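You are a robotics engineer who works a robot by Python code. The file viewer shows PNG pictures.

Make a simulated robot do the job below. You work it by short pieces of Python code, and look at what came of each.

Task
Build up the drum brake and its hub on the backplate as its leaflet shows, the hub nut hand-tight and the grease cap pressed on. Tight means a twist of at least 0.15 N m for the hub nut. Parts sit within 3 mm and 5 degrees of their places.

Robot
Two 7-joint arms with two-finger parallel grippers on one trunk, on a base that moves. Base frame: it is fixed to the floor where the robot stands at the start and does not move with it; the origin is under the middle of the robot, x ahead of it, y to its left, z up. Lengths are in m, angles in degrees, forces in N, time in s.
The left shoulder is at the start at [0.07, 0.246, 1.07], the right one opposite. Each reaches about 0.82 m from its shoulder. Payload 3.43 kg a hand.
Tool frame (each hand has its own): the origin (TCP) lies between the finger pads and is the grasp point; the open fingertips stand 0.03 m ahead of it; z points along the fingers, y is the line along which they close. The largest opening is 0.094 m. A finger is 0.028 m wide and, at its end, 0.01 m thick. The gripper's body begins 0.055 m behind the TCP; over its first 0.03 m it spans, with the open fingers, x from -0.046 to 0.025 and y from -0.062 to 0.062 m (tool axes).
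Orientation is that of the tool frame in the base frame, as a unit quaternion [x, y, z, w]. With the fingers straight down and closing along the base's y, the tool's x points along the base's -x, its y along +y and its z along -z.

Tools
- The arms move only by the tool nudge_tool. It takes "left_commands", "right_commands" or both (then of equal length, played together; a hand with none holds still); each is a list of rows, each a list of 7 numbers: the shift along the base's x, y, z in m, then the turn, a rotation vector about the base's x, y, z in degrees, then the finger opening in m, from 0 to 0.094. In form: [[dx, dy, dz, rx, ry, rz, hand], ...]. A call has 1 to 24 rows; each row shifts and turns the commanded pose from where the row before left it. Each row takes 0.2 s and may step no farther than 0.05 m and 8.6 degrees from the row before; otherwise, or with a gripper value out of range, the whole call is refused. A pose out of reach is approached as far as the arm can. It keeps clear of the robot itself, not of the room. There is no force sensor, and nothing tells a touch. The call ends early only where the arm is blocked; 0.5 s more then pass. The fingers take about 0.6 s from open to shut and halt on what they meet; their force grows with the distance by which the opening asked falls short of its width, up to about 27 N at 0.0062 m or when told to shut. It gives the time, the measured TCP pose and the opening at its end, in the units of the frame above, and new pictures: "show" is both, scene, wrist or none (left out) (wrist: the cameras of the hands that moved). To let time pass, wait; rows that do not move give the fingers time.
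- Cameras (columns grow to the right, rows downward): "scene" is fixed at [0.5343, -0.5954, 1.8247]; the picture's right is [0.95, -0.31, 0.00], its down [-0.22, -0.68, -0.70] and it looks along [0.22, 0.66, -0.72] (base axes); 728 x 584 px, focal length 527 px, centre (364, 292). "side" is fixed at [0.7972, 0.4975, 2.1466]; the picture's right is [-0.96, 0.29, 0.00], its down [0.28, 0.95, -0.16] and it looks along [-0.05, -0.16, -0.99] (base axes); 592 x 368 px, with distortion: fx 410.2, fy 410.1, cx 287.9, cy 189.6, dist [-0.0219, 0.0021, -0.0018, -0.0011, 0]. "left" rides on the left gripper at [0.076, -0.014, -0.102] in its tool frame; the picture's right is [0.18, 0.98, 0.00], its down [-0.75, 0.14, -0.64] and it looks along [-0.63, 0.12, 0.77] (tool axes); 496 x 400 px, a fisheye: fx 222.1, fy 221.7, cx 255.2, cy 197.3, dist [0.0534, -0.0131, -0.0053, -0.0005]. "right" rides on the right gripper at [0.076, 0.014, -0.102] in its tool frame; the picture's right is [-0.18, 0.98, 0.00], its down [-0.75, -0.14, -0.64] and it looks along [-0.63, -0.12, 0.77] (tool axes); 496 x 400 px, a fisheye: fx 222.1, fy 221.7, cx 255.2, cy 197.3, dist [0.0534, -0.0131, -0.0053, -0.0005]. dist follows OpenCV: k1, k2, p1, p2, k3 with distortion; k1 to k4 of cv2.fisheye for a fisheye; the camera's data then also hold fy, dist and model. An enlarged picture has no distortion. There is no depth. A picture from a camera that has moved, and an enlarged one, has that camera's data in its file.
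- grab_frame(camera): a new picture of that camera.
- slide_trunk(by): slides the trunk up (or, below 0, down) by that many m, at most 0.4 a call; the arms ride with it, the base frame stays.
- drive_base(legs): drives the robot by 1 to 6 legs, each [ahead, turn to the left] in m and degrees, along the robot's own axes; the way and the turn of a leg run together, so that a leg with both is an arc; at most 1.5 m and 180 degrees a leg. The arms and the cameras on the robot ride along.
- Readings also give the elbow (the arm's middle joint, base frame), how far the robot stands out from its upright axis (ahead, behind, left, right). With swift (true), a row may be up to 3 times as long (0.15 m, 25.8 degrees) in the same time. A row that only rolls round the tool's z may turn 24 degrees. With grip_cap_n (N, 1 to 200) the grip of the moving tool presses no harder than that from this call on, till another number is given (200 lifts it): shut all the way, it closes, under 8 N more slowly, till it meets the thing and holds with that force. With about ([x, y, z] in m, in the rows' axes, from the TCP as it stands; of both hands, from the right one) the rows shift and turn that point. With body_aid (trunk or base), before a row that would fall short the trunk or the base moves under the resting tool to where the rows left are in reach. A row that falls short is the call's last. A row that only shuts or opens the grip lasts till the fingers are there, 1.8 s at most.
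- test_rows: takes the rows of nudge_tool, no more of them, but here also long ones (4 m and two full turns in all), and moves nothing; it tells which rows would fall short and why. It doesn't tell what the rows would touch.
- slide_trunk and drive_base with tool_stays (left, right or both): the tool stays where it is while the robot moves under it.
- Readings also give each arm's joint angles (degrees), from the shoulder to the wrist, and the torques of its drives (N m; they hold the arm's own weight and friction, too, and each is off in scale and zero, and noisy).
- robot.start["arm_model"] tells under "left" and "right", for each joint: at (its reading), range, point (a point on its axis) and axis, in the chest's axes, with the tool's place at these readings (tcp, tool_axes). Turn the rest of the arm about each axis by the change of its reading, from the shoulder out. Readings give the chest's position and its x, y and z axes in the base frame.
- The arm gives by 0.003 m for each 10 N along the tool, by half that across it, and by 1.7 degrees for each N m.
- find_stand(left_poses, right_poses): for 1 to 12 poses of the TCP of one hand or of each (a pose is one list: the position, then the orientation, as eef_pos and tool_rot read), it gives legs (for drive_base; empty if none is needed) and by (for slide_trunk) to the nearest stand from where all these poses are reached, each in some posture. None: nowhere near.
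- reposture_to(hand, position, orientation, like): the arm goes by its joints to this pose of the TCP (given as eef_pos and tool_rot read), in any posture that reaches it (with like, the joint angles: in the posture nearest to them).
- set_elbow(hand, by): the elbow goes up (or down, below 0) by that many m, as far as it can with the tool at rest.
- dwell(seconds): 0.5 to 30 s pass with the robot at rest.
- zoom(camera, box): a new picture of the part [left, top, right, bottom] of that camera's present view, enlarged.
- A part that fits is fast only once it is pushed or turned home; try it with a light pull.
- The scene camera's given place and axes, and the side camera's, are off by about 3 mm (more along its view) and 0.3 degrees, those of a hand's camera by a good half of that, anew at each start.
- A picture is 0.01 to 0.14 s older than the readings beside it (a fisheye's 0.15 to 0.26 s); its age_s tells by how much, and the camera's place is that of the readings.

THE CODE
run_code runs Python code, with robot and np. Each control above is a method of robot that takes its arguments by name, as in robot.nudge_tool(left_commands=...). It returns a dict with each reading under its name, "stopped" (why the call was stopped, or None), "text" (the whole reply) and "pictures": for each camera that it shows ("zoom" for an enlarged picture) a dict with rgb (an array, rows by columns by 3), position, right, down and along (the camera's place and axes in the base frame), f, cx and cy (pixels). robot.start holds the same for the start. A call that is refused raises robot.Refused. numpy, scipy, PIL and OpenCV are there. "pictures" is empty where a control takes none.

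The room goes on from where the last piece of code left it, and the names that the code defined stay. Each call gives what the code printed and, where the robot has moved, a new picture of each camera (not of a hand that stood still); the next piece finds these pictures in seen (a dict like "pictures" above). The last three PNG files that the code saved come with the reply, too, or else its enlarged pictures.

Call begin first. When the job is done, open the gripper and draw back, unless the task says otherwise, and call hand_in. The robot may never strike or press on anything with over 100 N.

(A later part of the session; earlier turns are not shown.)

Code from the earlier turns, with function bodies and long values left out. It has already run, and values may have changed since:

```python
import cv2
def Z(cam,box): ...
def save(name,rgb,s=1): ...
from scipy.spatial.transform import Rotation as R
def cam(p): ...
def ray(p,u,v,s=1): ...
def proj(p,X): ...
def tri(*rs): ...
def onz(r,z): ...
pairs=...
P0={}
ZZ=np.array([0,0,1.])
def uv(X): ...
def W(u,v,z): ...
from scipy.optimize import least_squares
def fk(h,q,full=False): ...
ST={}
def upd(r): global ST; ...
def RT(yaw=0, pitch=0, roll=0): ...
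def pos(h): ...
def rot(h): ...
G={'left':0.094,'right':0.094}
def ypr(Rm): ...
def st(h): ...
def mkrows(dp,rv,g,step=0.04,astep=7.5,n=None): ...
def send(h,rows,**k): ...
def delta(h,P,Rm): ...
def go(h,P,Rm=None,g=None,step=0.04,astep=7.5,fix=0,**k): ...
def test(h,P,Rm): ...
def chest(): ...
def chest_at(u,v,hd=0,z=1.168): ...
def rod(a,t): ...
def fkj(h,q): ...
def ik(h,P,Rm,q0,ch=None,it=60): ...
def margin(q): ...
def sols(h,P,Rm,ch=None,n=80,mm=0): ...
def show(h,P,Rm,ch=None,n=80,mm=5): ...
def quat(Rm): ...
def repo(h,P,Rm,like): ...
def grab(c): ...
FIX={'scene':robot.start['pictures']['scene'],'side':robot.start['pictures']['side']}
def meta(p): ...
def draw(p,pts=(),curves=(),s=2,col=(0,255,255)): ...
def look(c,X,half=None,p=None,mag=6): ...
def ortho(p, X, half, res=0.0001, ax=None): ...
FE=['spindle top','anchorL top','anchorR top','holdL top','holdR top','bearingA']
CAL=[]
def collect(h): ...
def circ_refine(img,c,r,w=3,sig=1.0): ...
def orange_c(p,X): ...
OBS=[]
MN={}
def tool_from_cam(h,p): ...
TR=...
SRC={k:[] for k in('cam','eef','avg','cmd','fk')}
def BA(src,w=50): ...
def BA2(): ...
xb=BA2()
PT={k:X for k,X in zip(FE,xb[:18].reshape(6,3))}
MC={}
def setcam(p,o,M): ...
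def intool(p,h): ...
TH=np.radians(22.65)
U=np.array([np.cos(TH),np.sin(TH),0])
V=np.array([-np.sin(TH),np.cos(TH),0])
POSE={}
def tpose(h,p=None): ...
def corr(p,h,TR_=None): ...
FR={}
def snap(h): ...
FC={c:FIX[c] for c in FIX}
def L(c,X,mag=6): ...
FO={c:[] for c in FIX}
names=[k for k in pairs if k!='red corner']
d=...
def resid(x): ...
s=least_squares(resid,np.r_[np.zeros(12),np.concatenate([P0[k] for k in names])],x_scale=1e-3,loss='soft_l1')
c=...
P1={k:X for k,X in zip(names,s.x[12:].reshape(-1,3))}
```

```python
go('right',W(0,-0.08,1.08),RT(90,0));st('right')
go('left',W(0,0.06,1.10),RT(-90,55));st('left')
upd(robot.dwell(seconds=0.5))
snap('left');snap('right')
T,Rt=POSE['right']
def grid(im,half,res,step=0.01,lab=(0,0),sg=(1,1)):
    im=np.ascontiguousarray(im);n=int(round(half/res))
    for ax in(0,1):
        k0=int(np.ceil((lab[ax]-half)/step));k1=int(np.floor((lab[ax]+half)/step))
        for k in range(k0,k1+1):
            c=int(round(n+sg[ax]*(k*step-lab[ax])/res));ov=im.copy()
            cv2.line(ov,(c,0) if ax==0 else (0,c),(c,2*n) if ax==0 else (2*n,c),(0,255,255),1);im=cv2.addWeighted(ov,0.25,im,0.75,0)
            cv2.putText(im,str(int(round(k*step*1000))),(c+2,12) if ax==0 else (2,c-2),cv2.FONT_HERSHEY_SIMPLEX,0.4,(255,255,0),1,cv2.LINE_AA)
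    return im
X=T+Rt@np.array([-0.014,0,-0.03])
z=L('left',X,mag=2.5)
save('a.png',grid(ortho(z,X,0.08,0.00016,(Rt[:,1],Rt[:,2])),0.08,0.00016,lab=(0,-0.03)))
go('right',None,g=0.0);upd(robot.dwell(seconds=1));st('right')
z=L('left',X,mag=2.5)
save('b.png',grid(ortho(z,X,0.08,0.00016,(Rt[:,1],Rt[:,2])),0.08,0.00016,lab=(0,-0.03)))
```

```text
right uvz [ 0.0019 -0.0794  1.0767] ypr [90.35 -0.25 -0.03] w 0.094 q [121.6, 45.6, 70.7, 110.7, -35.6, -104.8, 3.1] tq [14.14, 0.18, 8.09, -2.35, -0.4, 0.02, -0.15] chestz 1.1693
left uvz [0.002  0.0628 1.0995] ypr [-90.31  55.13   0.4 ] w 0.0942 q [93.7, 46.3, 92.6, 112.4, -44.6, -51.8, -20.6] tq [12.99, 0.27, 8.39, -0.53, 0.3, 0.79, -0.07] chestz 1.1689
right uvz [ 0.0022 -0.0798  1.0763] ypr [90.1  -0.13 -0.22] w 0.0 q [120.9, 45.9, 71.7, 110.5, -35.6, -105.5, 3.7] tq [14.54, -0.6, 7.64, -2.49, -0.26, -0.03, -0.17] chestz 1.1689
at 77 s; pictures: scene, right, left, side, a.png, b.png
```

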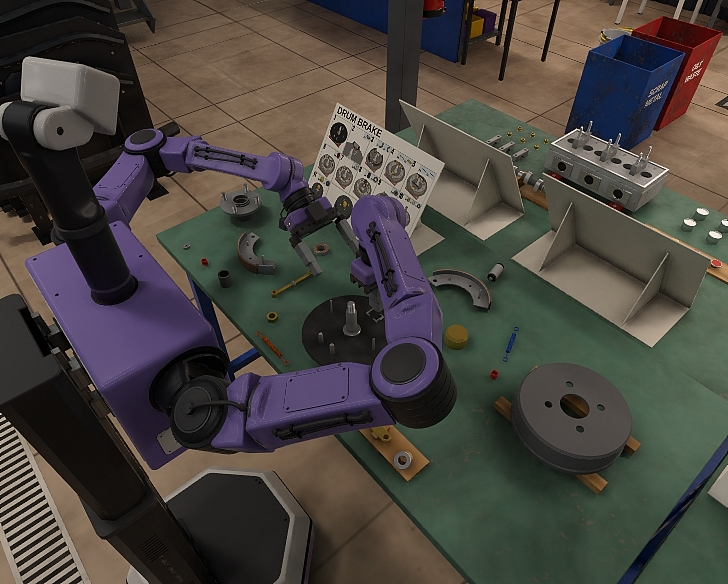

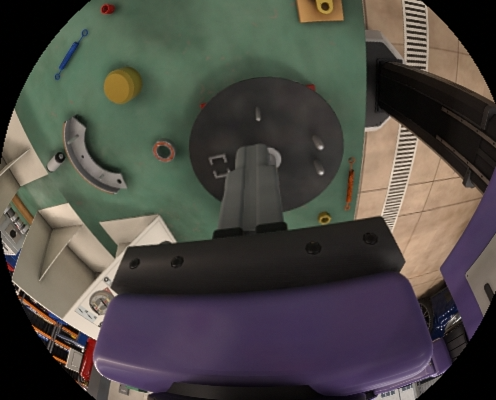

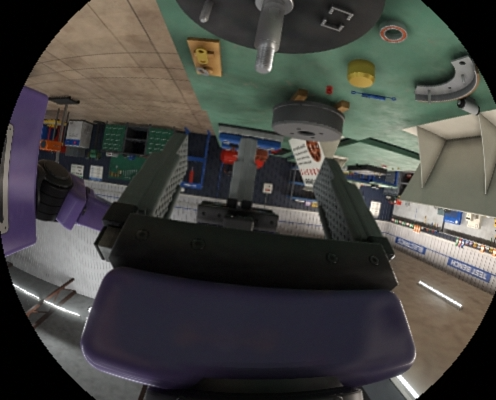

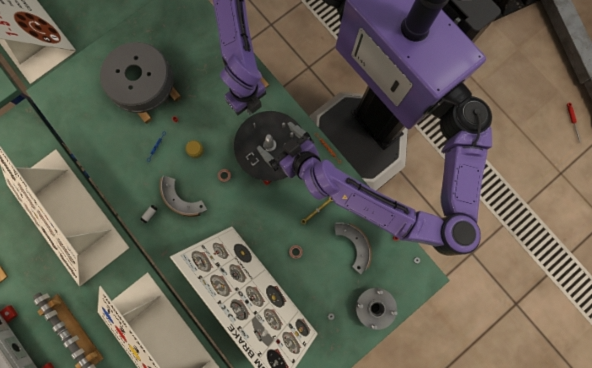

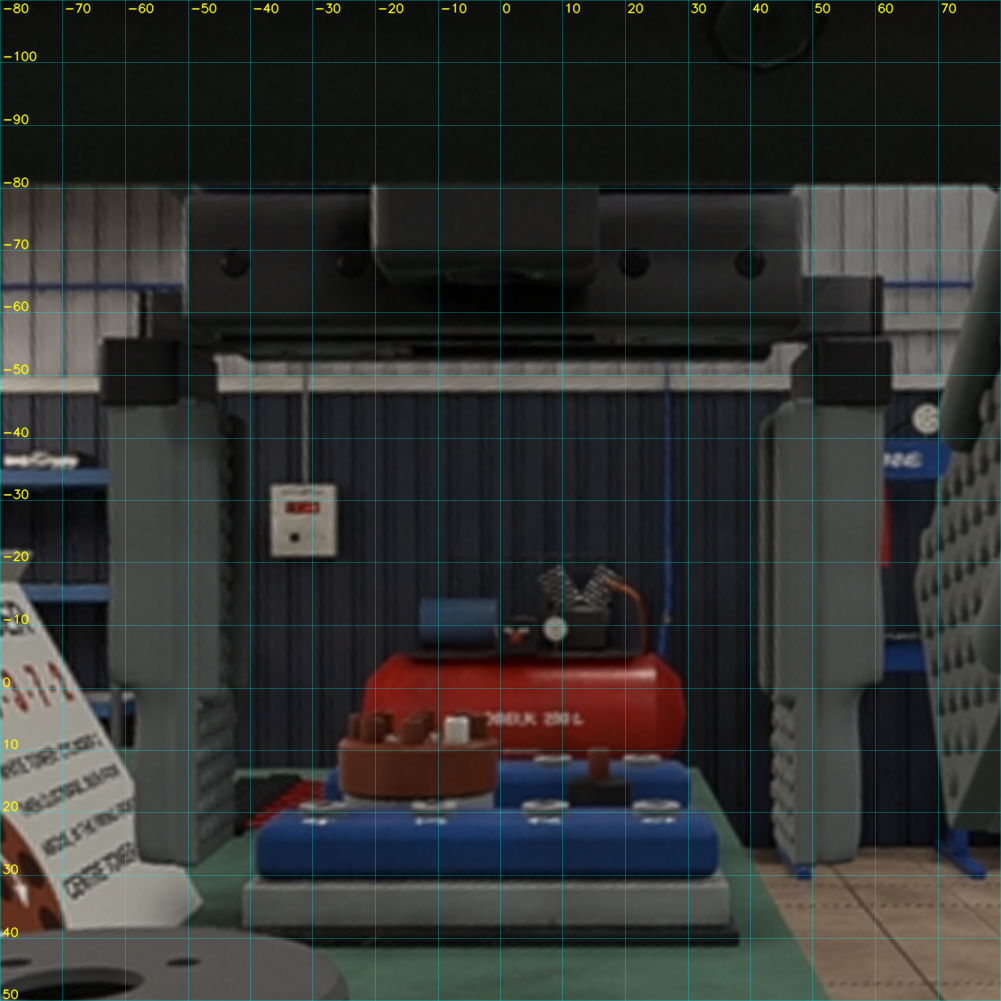

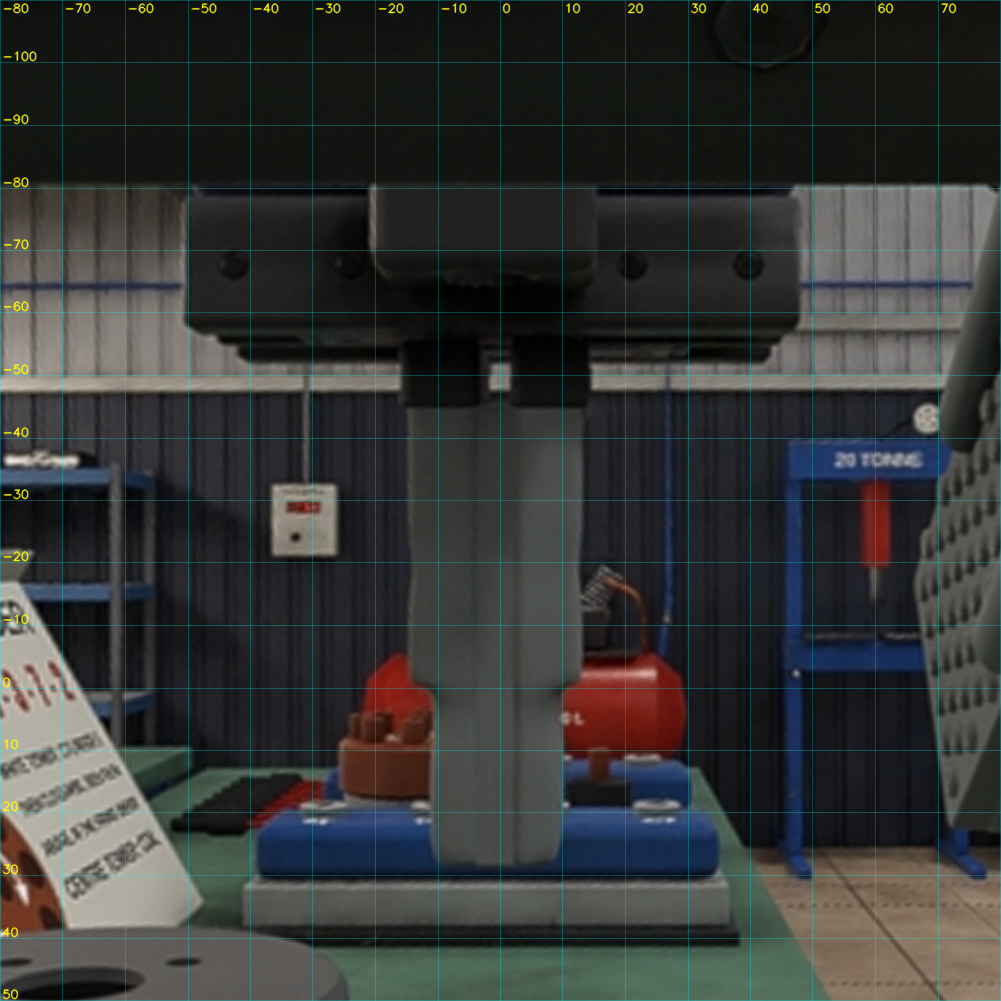

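```python
go('left',W(-0.10,0.40,1.10),RT(-30,0));st('left')
go('right',W(-0.05,-0.22,1.10),RT(0,0),g=0.06);st('right')
def OV(c,X,half,res=None,mag=6,step=0.01,z=None):
    res=res or half/300
    z=z or L(c,X,mag);q=uv(X)
    return grid(ortho(z,X,half,res),half,res,step,lab=(q[1],q[0]),sg=(-1,-1))
X=W(0.428,-0.074,0.870)
save('a.png',np.hstack([OV('side',X,0.05),OV('scene',X,0.05)]))
snap('right')
X=W(0.07,0,0.9045)
save('b.png',np.hstack([OV('side',X,0.03),OV('scene',X,0.03)]))
z=L('scene',W(0.428,-0.074,0.870));save('c.png',z['rgb'][200:390,260:470],4)
```

```text
left uvz [-0.0999  0.4019  1.1019] ypr [-29.76  -0.09  -0.35] w 0.0942 q [133.0, 87.1, 70.5, 131.0, -22.0, -134.8, 66.8] tq [7.13, -6.05, 5.99, -2.21, 0.14, -0.04, -0.03] chestz 1.1694
right uvz [-0.0486 -0.2187  1.1019] ypr [-0.05  0.22 -0.04] w 0.0596 q [150.9, 70.0, 45.7, 121.6, -30.0, -113.7, 81.7] tq [10.29, -5.82, 7.19, -2.91, -0.18, -0.07, -0.14] chestz 1.1694
at 83 s; pictures: scene, right, left, side, a.png, b.png, c.png
```

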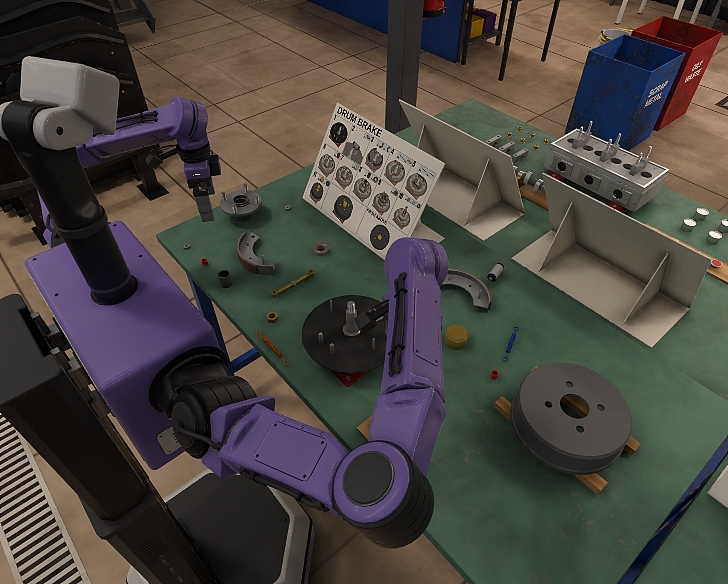

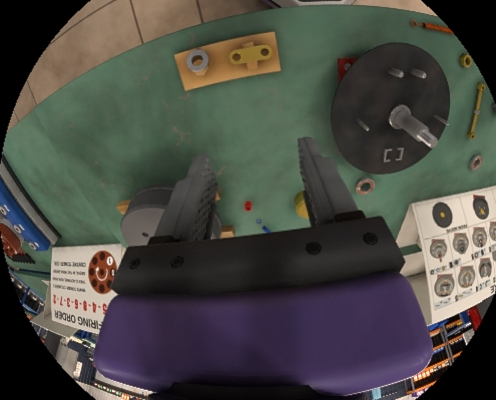

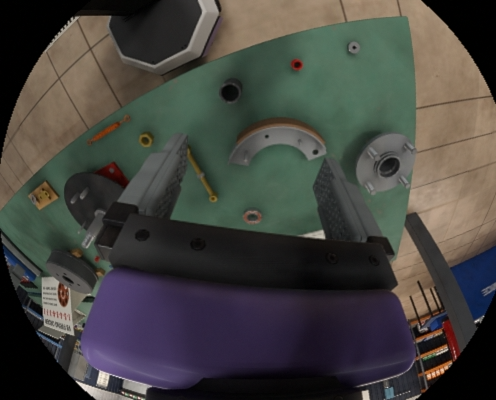

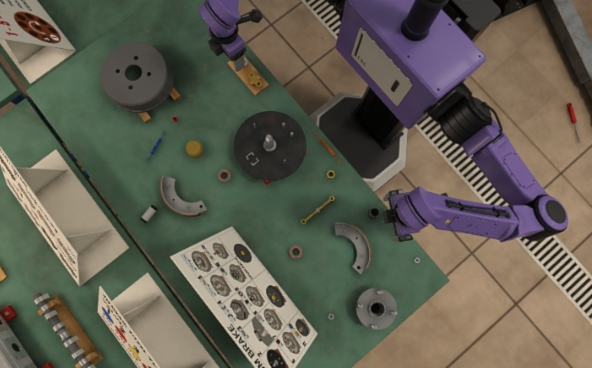

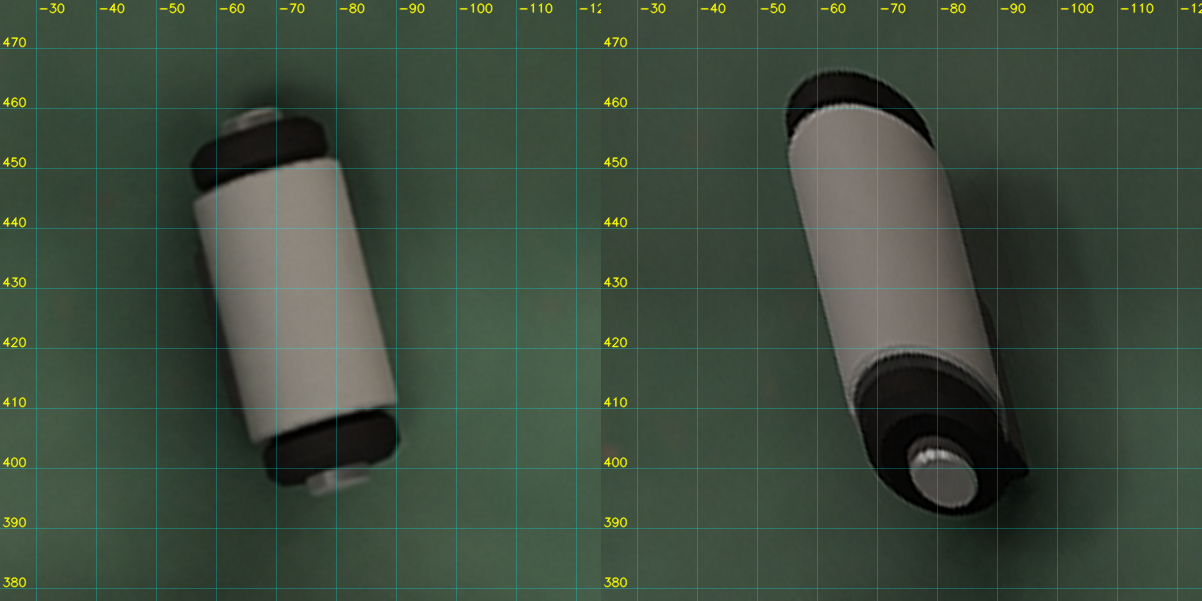

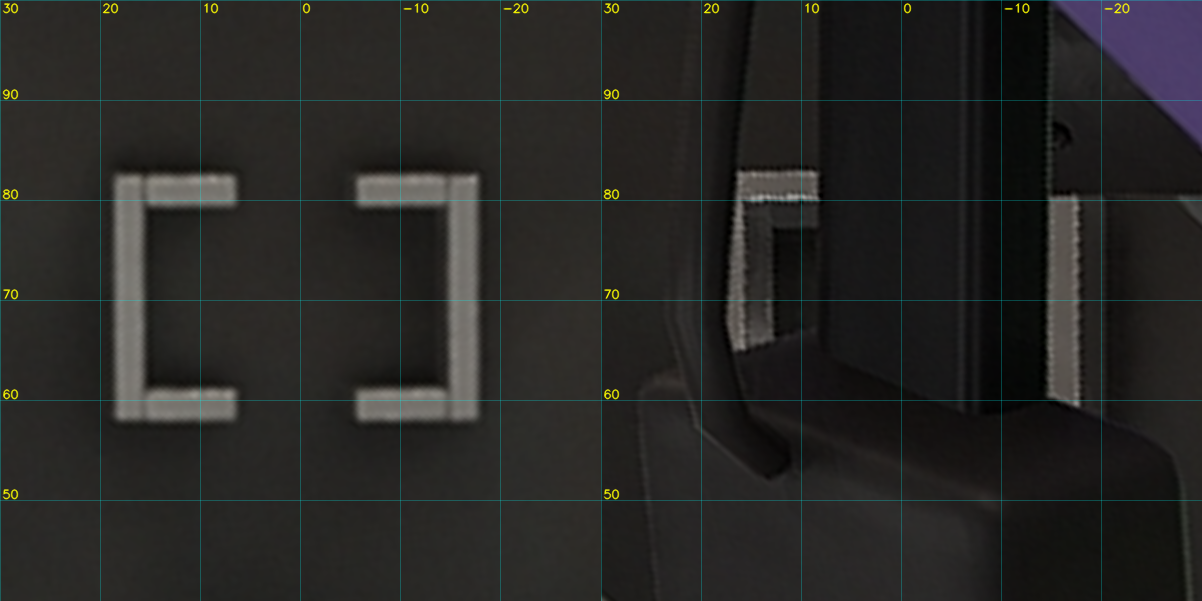

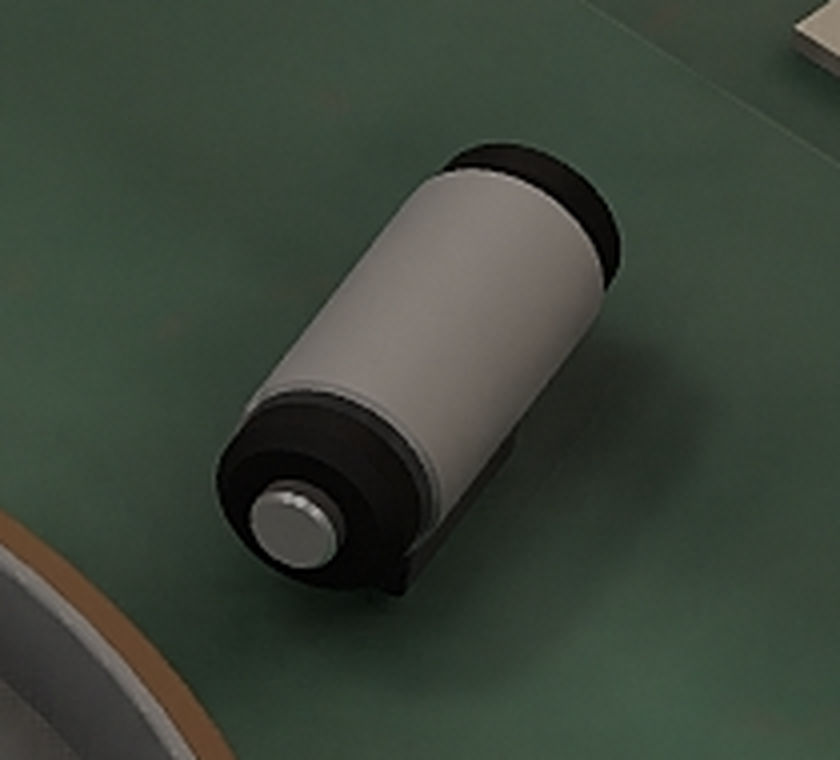

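```python
def rob():
    x,y,hd=ST['robot x, y, heading'];q=uv([x,y,0]);print('robot u,v',q[:2].round(3),'heading',round(hd-np.degrees(TH),1),'chest z',ST['chest position'][2]);return q
r=upd(robot.drive_base(legs=[[0.23,0]]));rob()
test('right',W(0.428,-0.0735,0.89),RT(13.5))
go('right',W(0.40,-0.0735,1.02),RT(13.5),g=0.05);st('right')
go('right',W(0.428,-0.0735,0.95),RT(13.5));st('right')
upd(robot.dwell(seconds=0.5));snap('right')
X=W(0.428,-0.0735,0.870)
def fingers(h,w=None):
    T,Rt=POSE[h];w=(ST[h+'_grip_width'] if w is None else w)/2
    return [T+np.array([[-.014,s*w,0.03],[.014,s*w,0.03],[.014,s*(w+.01),0.03],[-.014,s*(w+.01),0.03],[-.014,s*w,0.03]])@Rt.T for s in(1,-1)]
save('a.png',np.hstack([OV('right',X,0.05,mag=4),OV('scene',X,0.05)]))
```

```text
robot u,v [-0.222  0.078] heading -0.0 chest z 1.1691
every row is in reach
right uvz [ 0.3993 -0.0741  1.0189] ypr [13.6  -0.22  0.07] w 0.0498 q [109.9, 20.4, 61.0, 63.0, -33.9, -96.3, 51.0] tq [20.36, 0.8, 6.61, -3.38, -0.32, 0.04, -0.13] chestz 1.1705
right uvz [ 0.4267 -0.0729  0.9524] ypr [13.46  0.33 -0.11] w 0.0498 q [101.0, 14.5, 59.1, 51.1, -36.8, -90.0, 43.2] tq [21.54, 1.0, 5.25, -2.95, -0.32, 0.05, -0.09] chestz 1.1705
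at 88 s; pictures: scene, right, left, side, a.png
```

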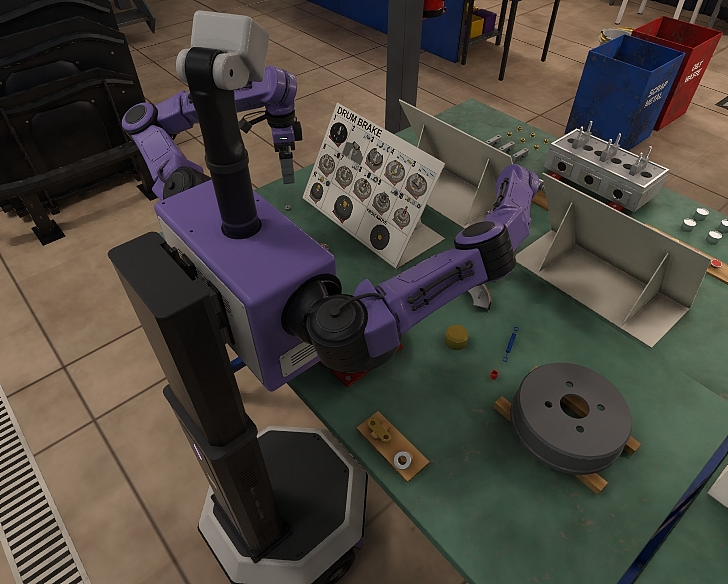

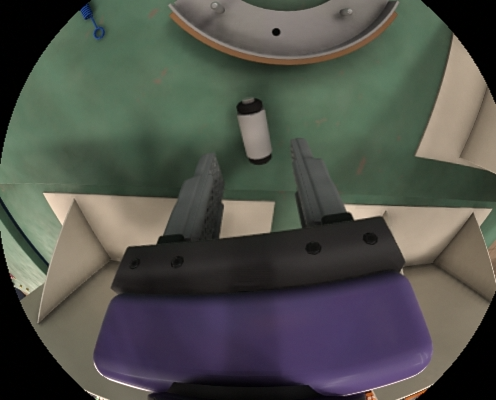

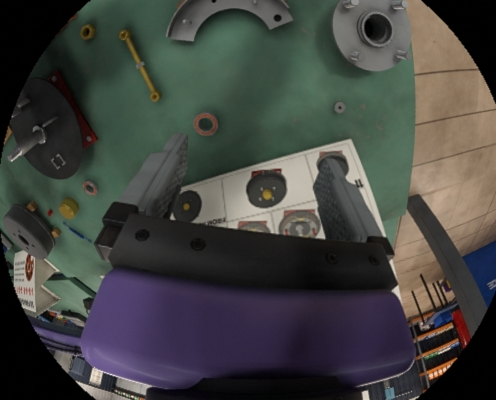

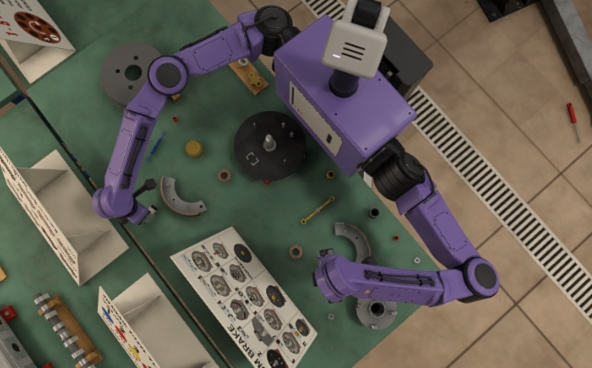

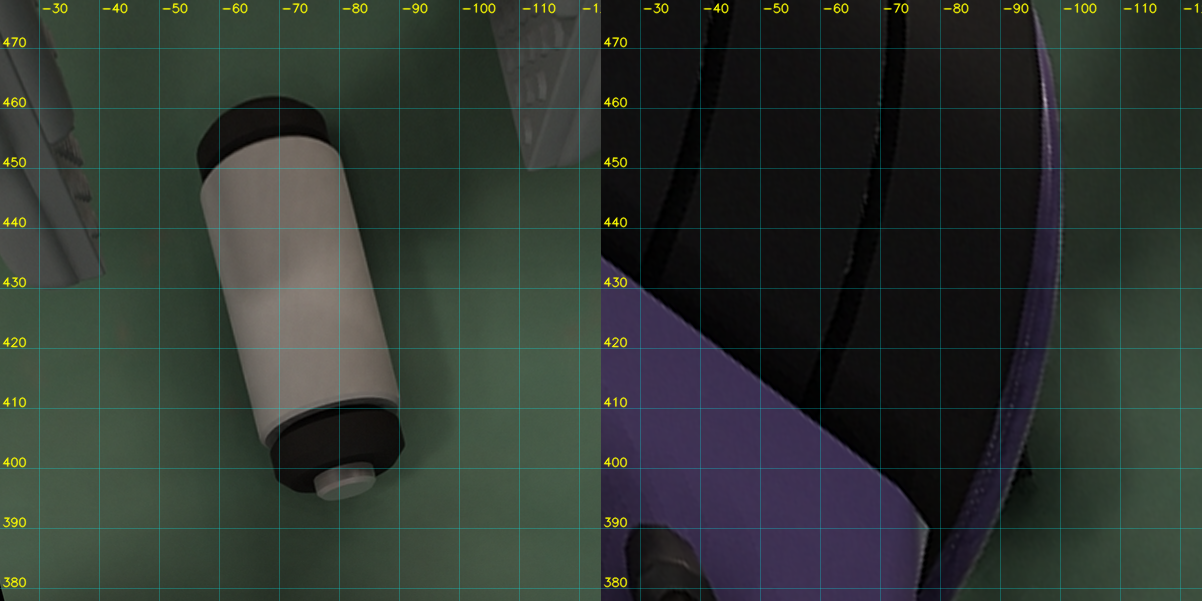

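```python
def delta(h,P,Rm):
    if P is None and Rm is None: return np.zeros(3),np.zeros(3)
    T,Rt=tpose(h)
    dp=np.array(P)-T if P is not None else np.zeros(3)
    rv=R.from_matrix(Rm@Rt.T).as_rotvec(degrees=True) if Rm is not None else np.zeros(3)
    return dp,rv
def mv(h,du=0,dv=0,dz=0,yaw=0,step=0.01,rv=None,**k):
    return send(h,mkrows(du*U+dv*V+dz*ZZ,np.array([0,0,yaw]) if rv is None else rv,G[h],step,4),**k)
def grip(h,g,cap=None,wait=0.6):
    G[h]=g;k={} if cap is None else {'grip_cap_n':cap}
    send(h,[[0,0,0,0,0,0,g]],**k)
    if wait: upd(robot.dwell(seconds=max(0.5,wait)))
    print(h,'width',ST[h+'_grip_width'])
def sp(h):
    snap(h);T,Rt=POSE[h];print(h,'uvz',(uv(T)*1000).round(1),'ypr',ypr(Rt).round(2),'w',ST[h+'_grip_width'],'q',np.round(ST[h+'_joint angles']).astype(int),'tq',ST[h+'_joint torques']);return uv(T)
def settle(t=0.5): upd(robot.dwell(seconds=t))
go('right',W(0.4275,-0.0735,0.890),RT(13.5),step=0.015,fix=1);settle();sp('right')
a=OV('right',X,0.05,mag=3)
grip('right',0.0,cap=20);sp('right')
b=OV('right',X,0.05,mag=3)
save('a.png',np.hstack([a,b]))
```

```text
right uvz [428.3 -73.6 890.3] ypr [13.6  -0.11 -0.32] w 0.0498 q [ 95  12  57  47 -40 -85  40] tq [21.49, 0.58, 5.34, -3.53, -0.29, -0.03, -0.15]
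right width 0.0236
right uvz [426.6 -73.1 891. ] ypr [13.61 -0.15 -0.48] w 0.0236 q [ 95  12  57  47 -40 -85  40] tq [19.68, 0.32, 4.79, -2.66, -0.15, 0.06, -0.17]
at 93 s; pictures: scene, right, side, a.png
```

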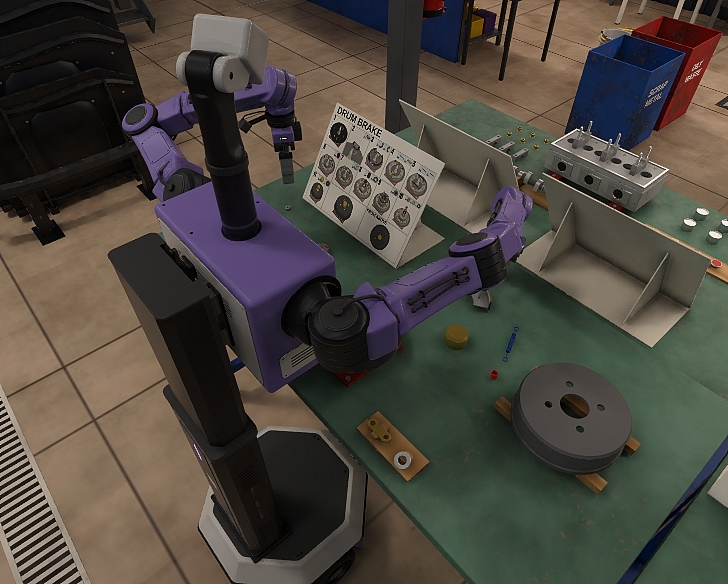

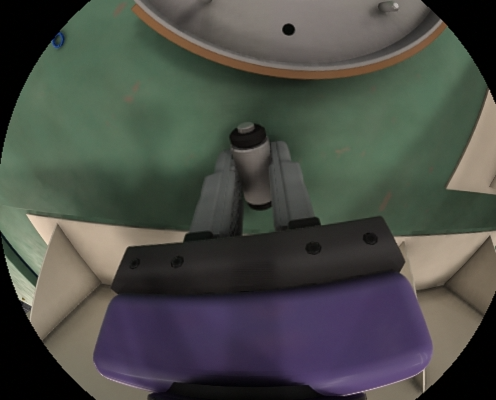

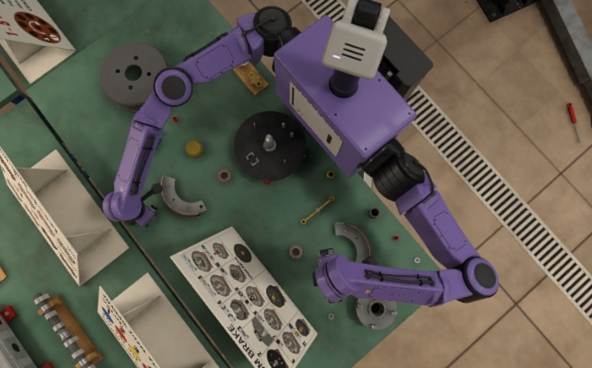

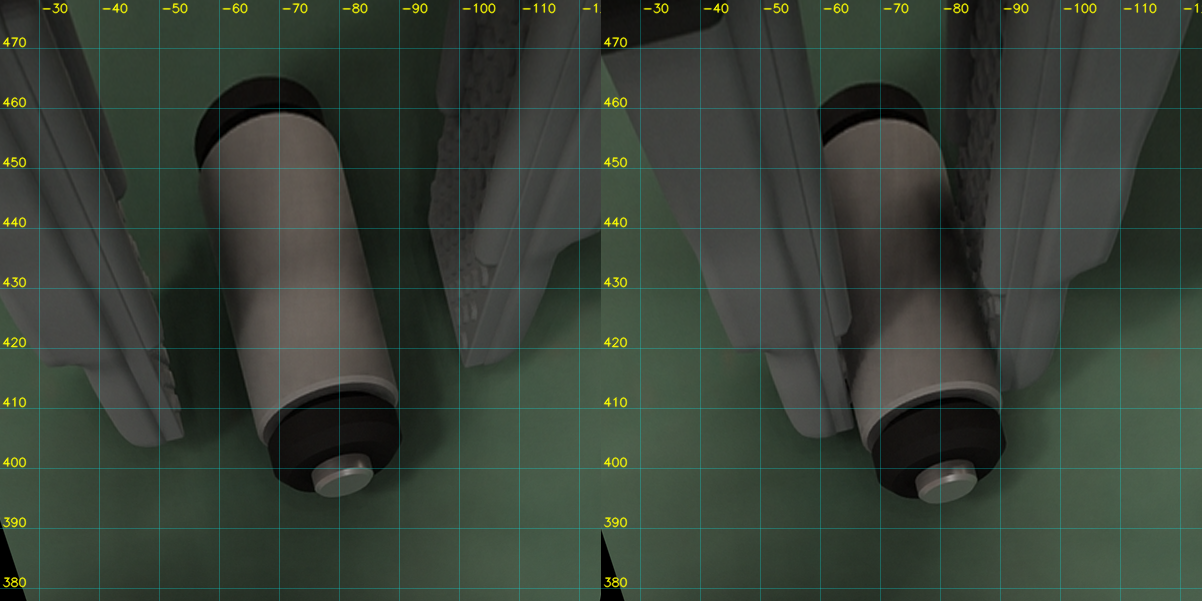

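```python
mv('right',dz=0.04)
go('right',W(0.36,-0.10,1.06),RT(30))
r=upd(robot.drive_base(legs=[[-0.21,0]]));rob()
go('right',W(0.09,-0.02,1.06),RT(90));
go('right',W(0.07,0,0.975),RT(90),step=0.02,fix=1);sp('right')
def obs_pose(h,X,az,el=15,dist=0.22,off=22):
    # camera looks at X along heading az (deg from +u), el degrees downward; X sits 'off' degrees above the picture's centre
    pitch=90-el-40+off
    Rm=RT(az,pitch);d=(np.cos(np.radians(az))*U+np.sin(np.radians(az))*V)*np.cos(np.radians(el))-ZZ*np.sin(np.radians(el))
    o=np.array(X)-d*dist;return o-Rm@MC[h][0],Rm
P,Rm=obs_pose('left',W(0.07,0,0.91),-50,15,0.26,15);print(uv(P),ypr(Rm),uv(P+Rm@MC['left'][0]))
test('left',P,Rm);show('left',P,Rm,n=20)
```

```text
robot u,v [-0.439  0.079] heading 0.1 chest z 1.169
right uvz [ 69.8  -0.4 975.5] ypr [89.9   0.3   0.05] w 0.0236 q [105  28  72  95 -50 -93   1] tq [17.22, 0.88, 9.02, -1.59, -0.3, -0.09, -0.16]
[0.0039 0.1013 0.9698] [-50.  50.  -0.] [-0.0914  0.1924  0.9773]
every row is in reach
[  35.   42.  129.  131. -118.  -75.   41.] m 13 elbow [-0.23  0.5   0.99]
[ 108.   46.   58.  131. -132.  -38.   76.] m 13 elbow [-0.16  0.51  1.22]
[ 114.   42.   52.  131. -137.  -34.   83.] m 13 elbow [-0.16  0.5   1.25]
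[  56.   50.  109.  131.   27.   62. -164.] m 8 elbow [-0.2   0.53  1.06]
[  85.   51.   80.  131.   31.   49. -144.] m 13 elbow [-0.17  0.53  1.14]
[ 121.   38.   45.  131.   21.   30. -102.] m 13 elbow [-0.16  0.49  1.27]
[136.  22.  32. 131.  -8.  25. -56.] m 13 elbow [-0.17  0.42  1.35]
[139.  16.  29. 131. -17.  26. -42.] m 13 elbow [-0.17  0.39  1.36]
at 101 s; pictures: scene, right, left, side
```

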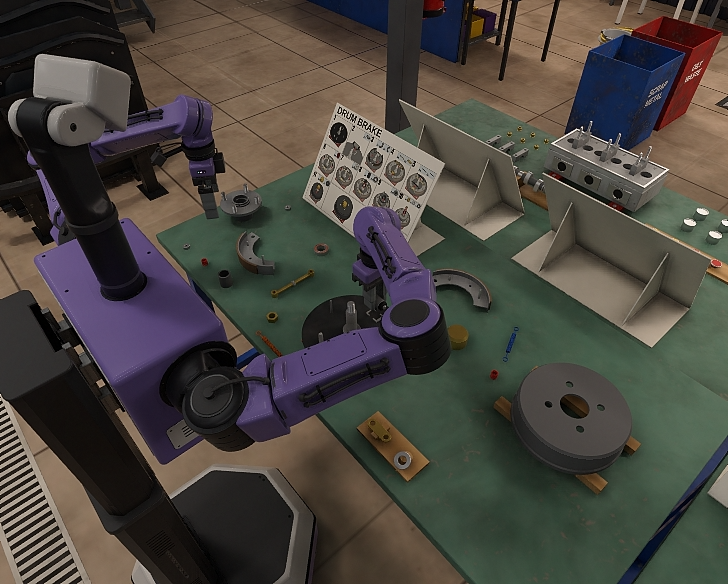

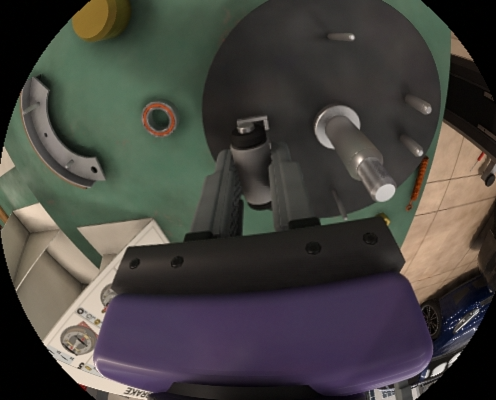

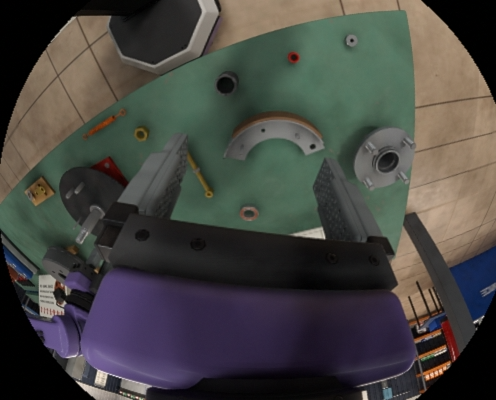

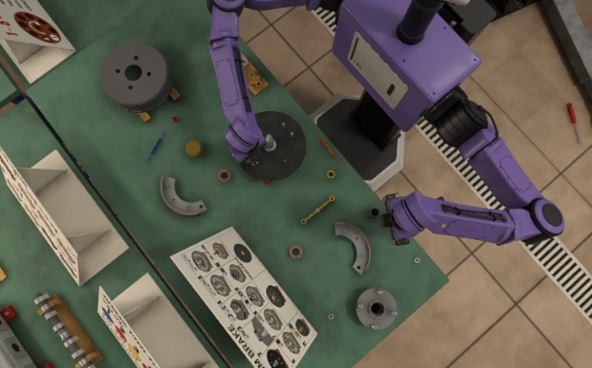

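```python
P,Rm=obs_pose('left',W(0.07,0,0.91),-55,13,0.31,15);print(uv(P),ypr(Rm),uv(P+Rm@MC['left'][0]))
go('left',P+np.array([0,0,0.06]),Rm);go('left',P,Rm);sp('left')
go('right',W(0.07,0,0.948),RT(90),step=0.015,fix=1);settle();sp('right');snap('left')
def up(z):
    # upright view for hand cameras (they hang upside down when looking level)
    return z['rgb'][::-1,::-1]
def rect(c,a,b,ea=None,eb=None):
    ea=U if ea is None else ea;eb=V if eb is None else eb
    return np.array([c+ea*i*a+eb*j*b for i,j in((1,1),(1,-1),(-1,-1),(-1,1),(1,1))])
def circ(c,r,ea=None,eb=None,n=48):
    ea=U if ea is None else ea;eb=V if eb is None else eb;a=np.linspace(0,2*np.pi,n+1)
    return np.array(c)+r*(np.cos(a)[:,None]*ea+np.sin(a)[:,None]*eb)
z=L('left',W(0.07,0,0.915));zr=L('right',W(0.07,-0.01,0.91),4)
seat=[rect(W(0.07,0,0.9045),0.009,0.015)]
save('a.png',draw(z,curves=seat)[::-1,::-1]);save('b.png',draw(zr,curves=seat))
```

```text
[-0.0161  0.1482  0.9769] [-55.  52.   0.] [-0.1033  0.2474  0.9797]
left uvz [-18.2 147.4 978.7] ypr [-55.04  52.38   0.24] w 0.0942 q [  97   64   67  139 -126  -35   51] tq [9.41, 0.02, 6.2, 1.45, -0.28, 0.49, -0.01]
right uvz [ 70.5   1.1 947.9] ypr [89.98 -0.15  0.54] w 0.0236 q [102  27  70  94 -53 -90   0] tq [18.38, 0.53, 8.53, -1.66, -0.35, 0.0, -0.14]
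at 106 s; pictures: scene, right, left, side, a.png, b.png
```

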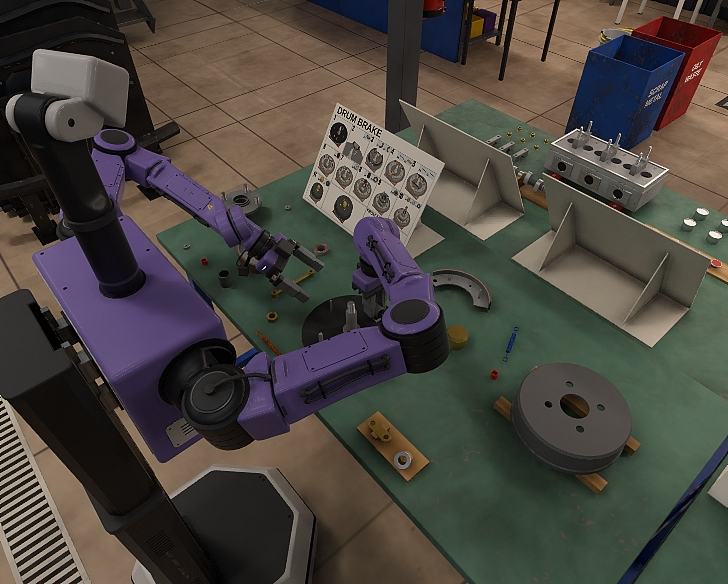

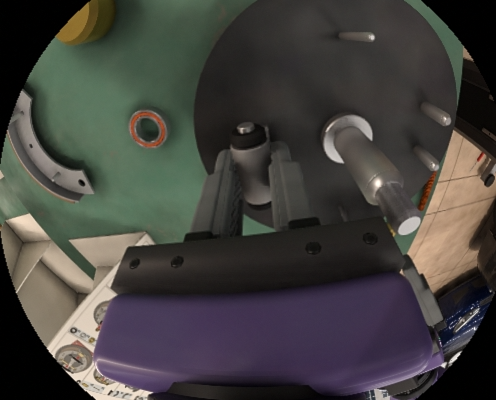

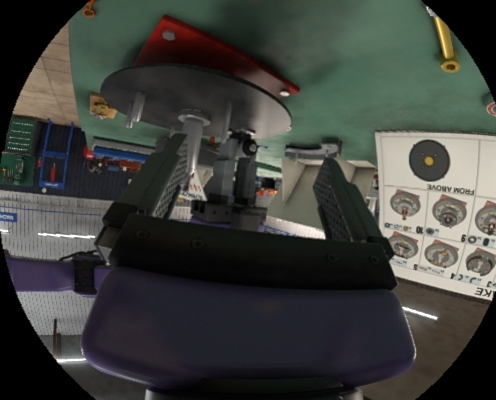

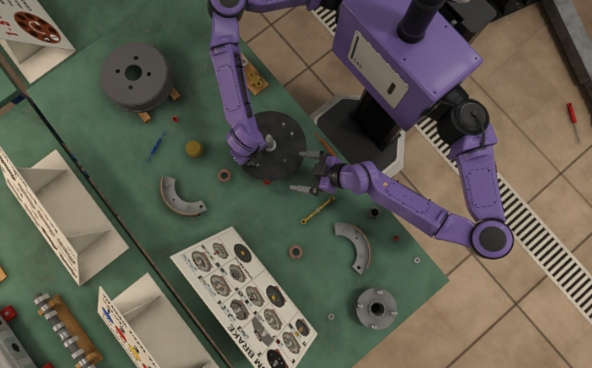

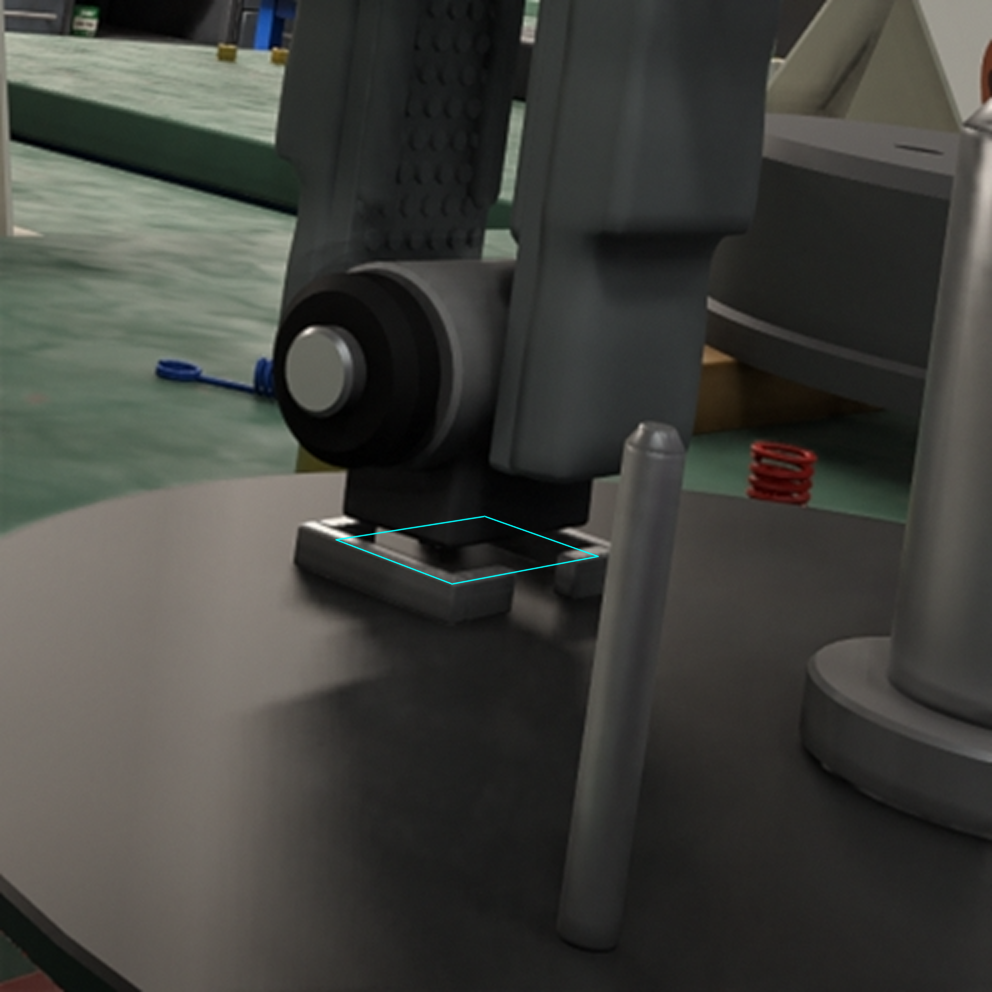

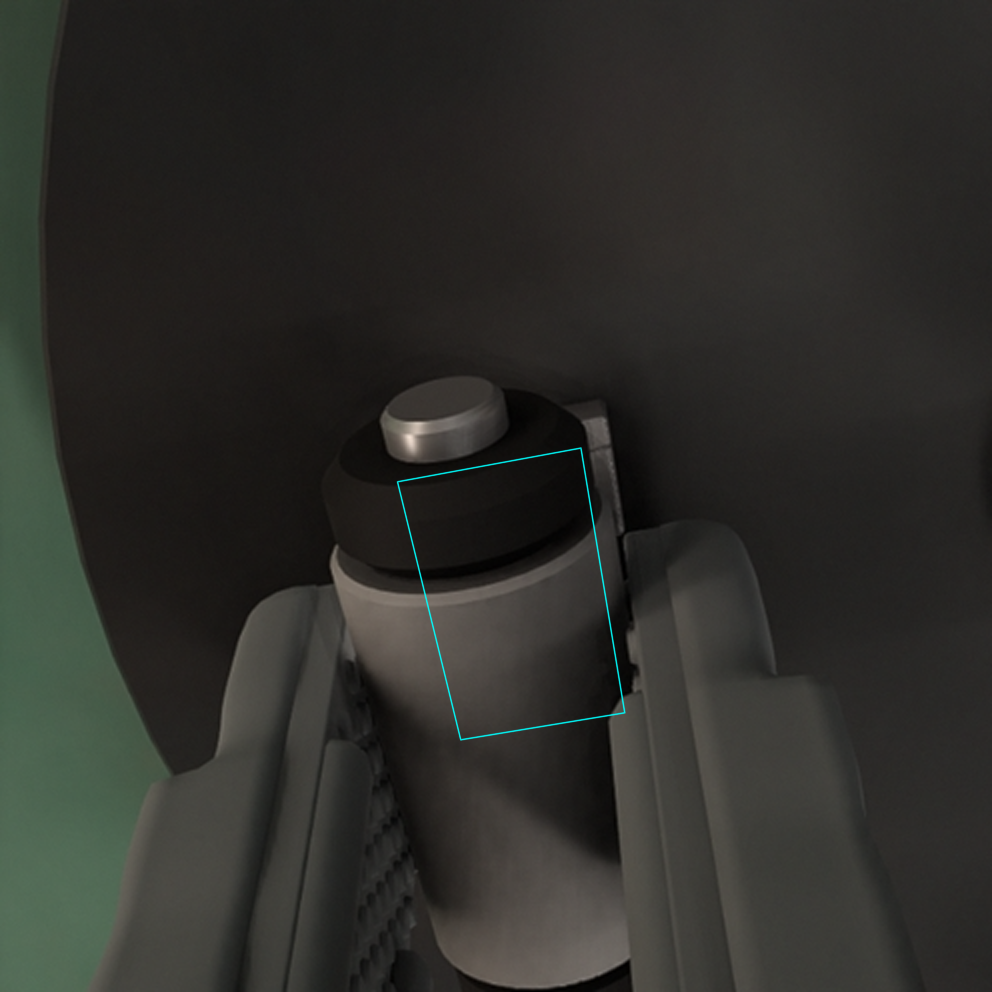

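```python
mv('right',dz=-0.0045,step=0.002);settle();sp('right')
z1=L('left',W(0.07,0,0.915))
mv('right',dz=-0.0035,step=0.002);settle();sp('right')
z2=L('left',W(0.07,0,0.915))
save('a.png',np.hstack([up(z1)[100:340,110:350],up(z2)[100:340,110:350]]),3)
```

```text
right uvz [ 69.3   0.5 943.3] ypr [90.01 -0.24  0.42] w 0.0236 q [102  27  69  94 -54 -89   0] tq [18.19, -0.05, 9.71, -0.86, 0.1, 0.29, -0.18]
right uvz [ 69.3   1.5 941.2] ypr [89.95 -0.24  0.31] w 0.0236 q [102  27  69  94 -54 -89   0] tq [16.54, 0.21, 8.42, 0.09, 0.2, 0.43, -0.14]
at 109 s; pictures: scene, right, side, a.png
```

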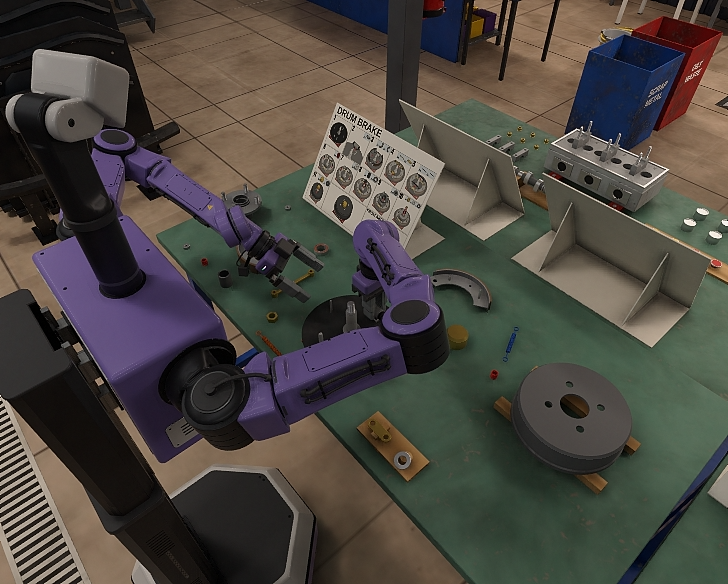

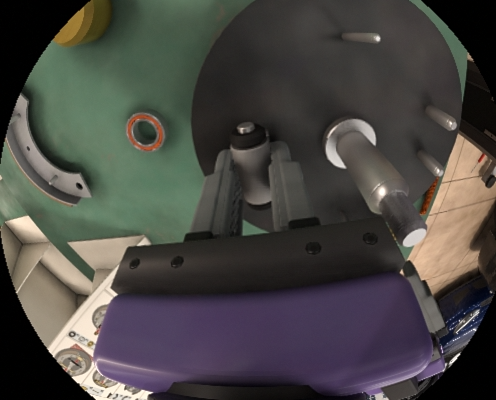

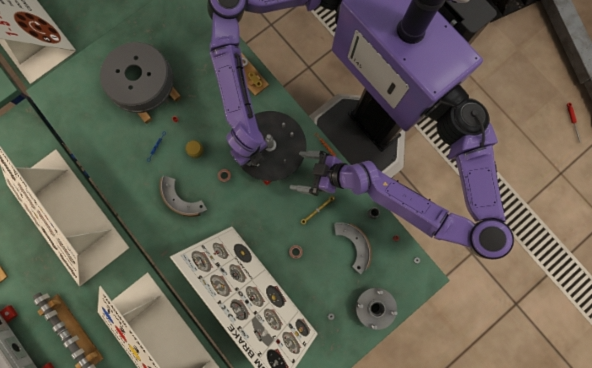

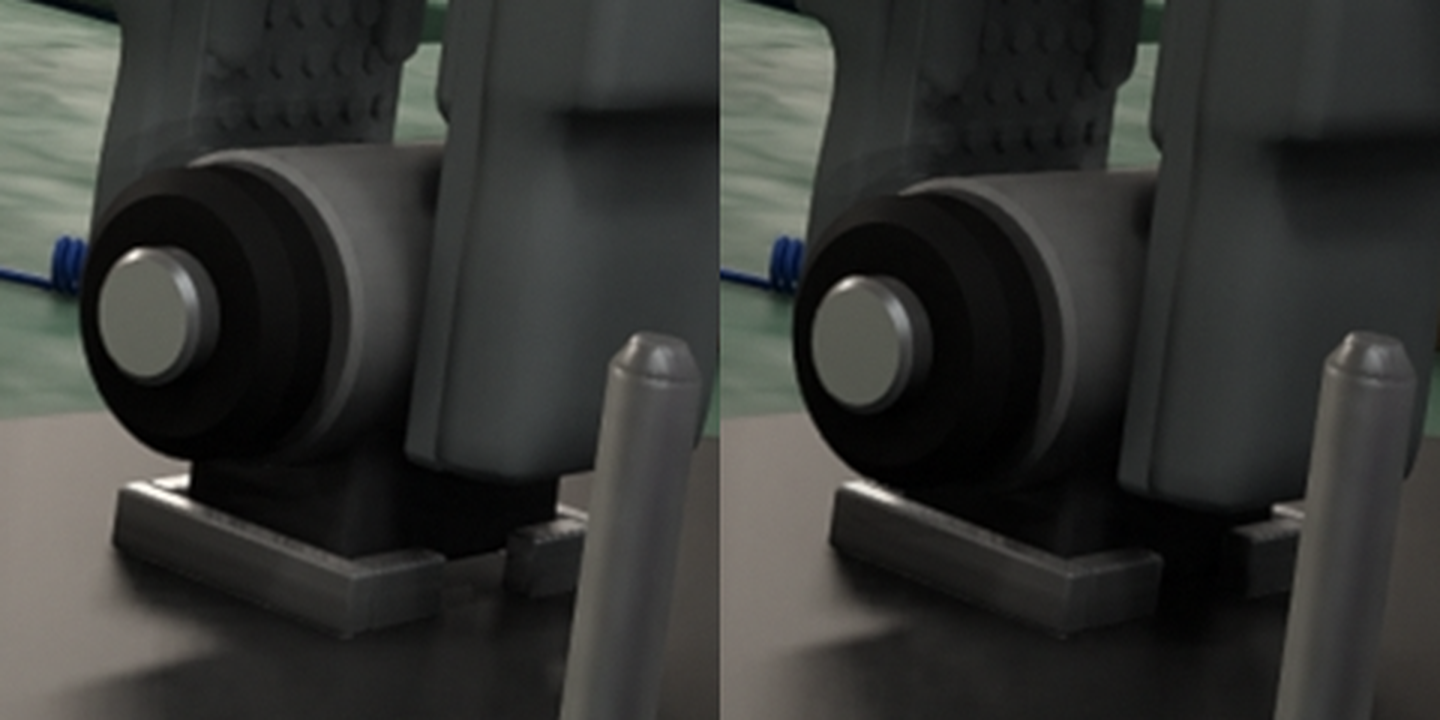

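```python
mv('right',dz=-0.003,step=0.0015);settle();sp('right')
z1=L('left',W(0.07,0,0.915))
mv('right',dz=0.0065,step=0.002);settle();sp('right')
z2=L('left',W(0.07,0,0.915))
save('a.png',np.hstack([up(z1)[100:340,110:350],up(z2)[100:340,110:350]]),3)
```

```text
right uvz [ 69.    1.3 940.8] ypr [89.9  -0.24  0.09] w 0.0236 q [102  27  69  94 -54 -88   0] tq [13.15, -1.12, 5.91, 0.46, 0.28, 0.56, -0.09]
right uvz [ 69.2   1.8 941.4] ypr [89.92 -0.16  0.37] w 0.0236 q [101  27  70  94 -54 -90   0] tq [17.62, 0.31, 9.73, -0.16, 0.3, 0.11, -0.2]
at 112 s; pictures: scene, side, a.png
```

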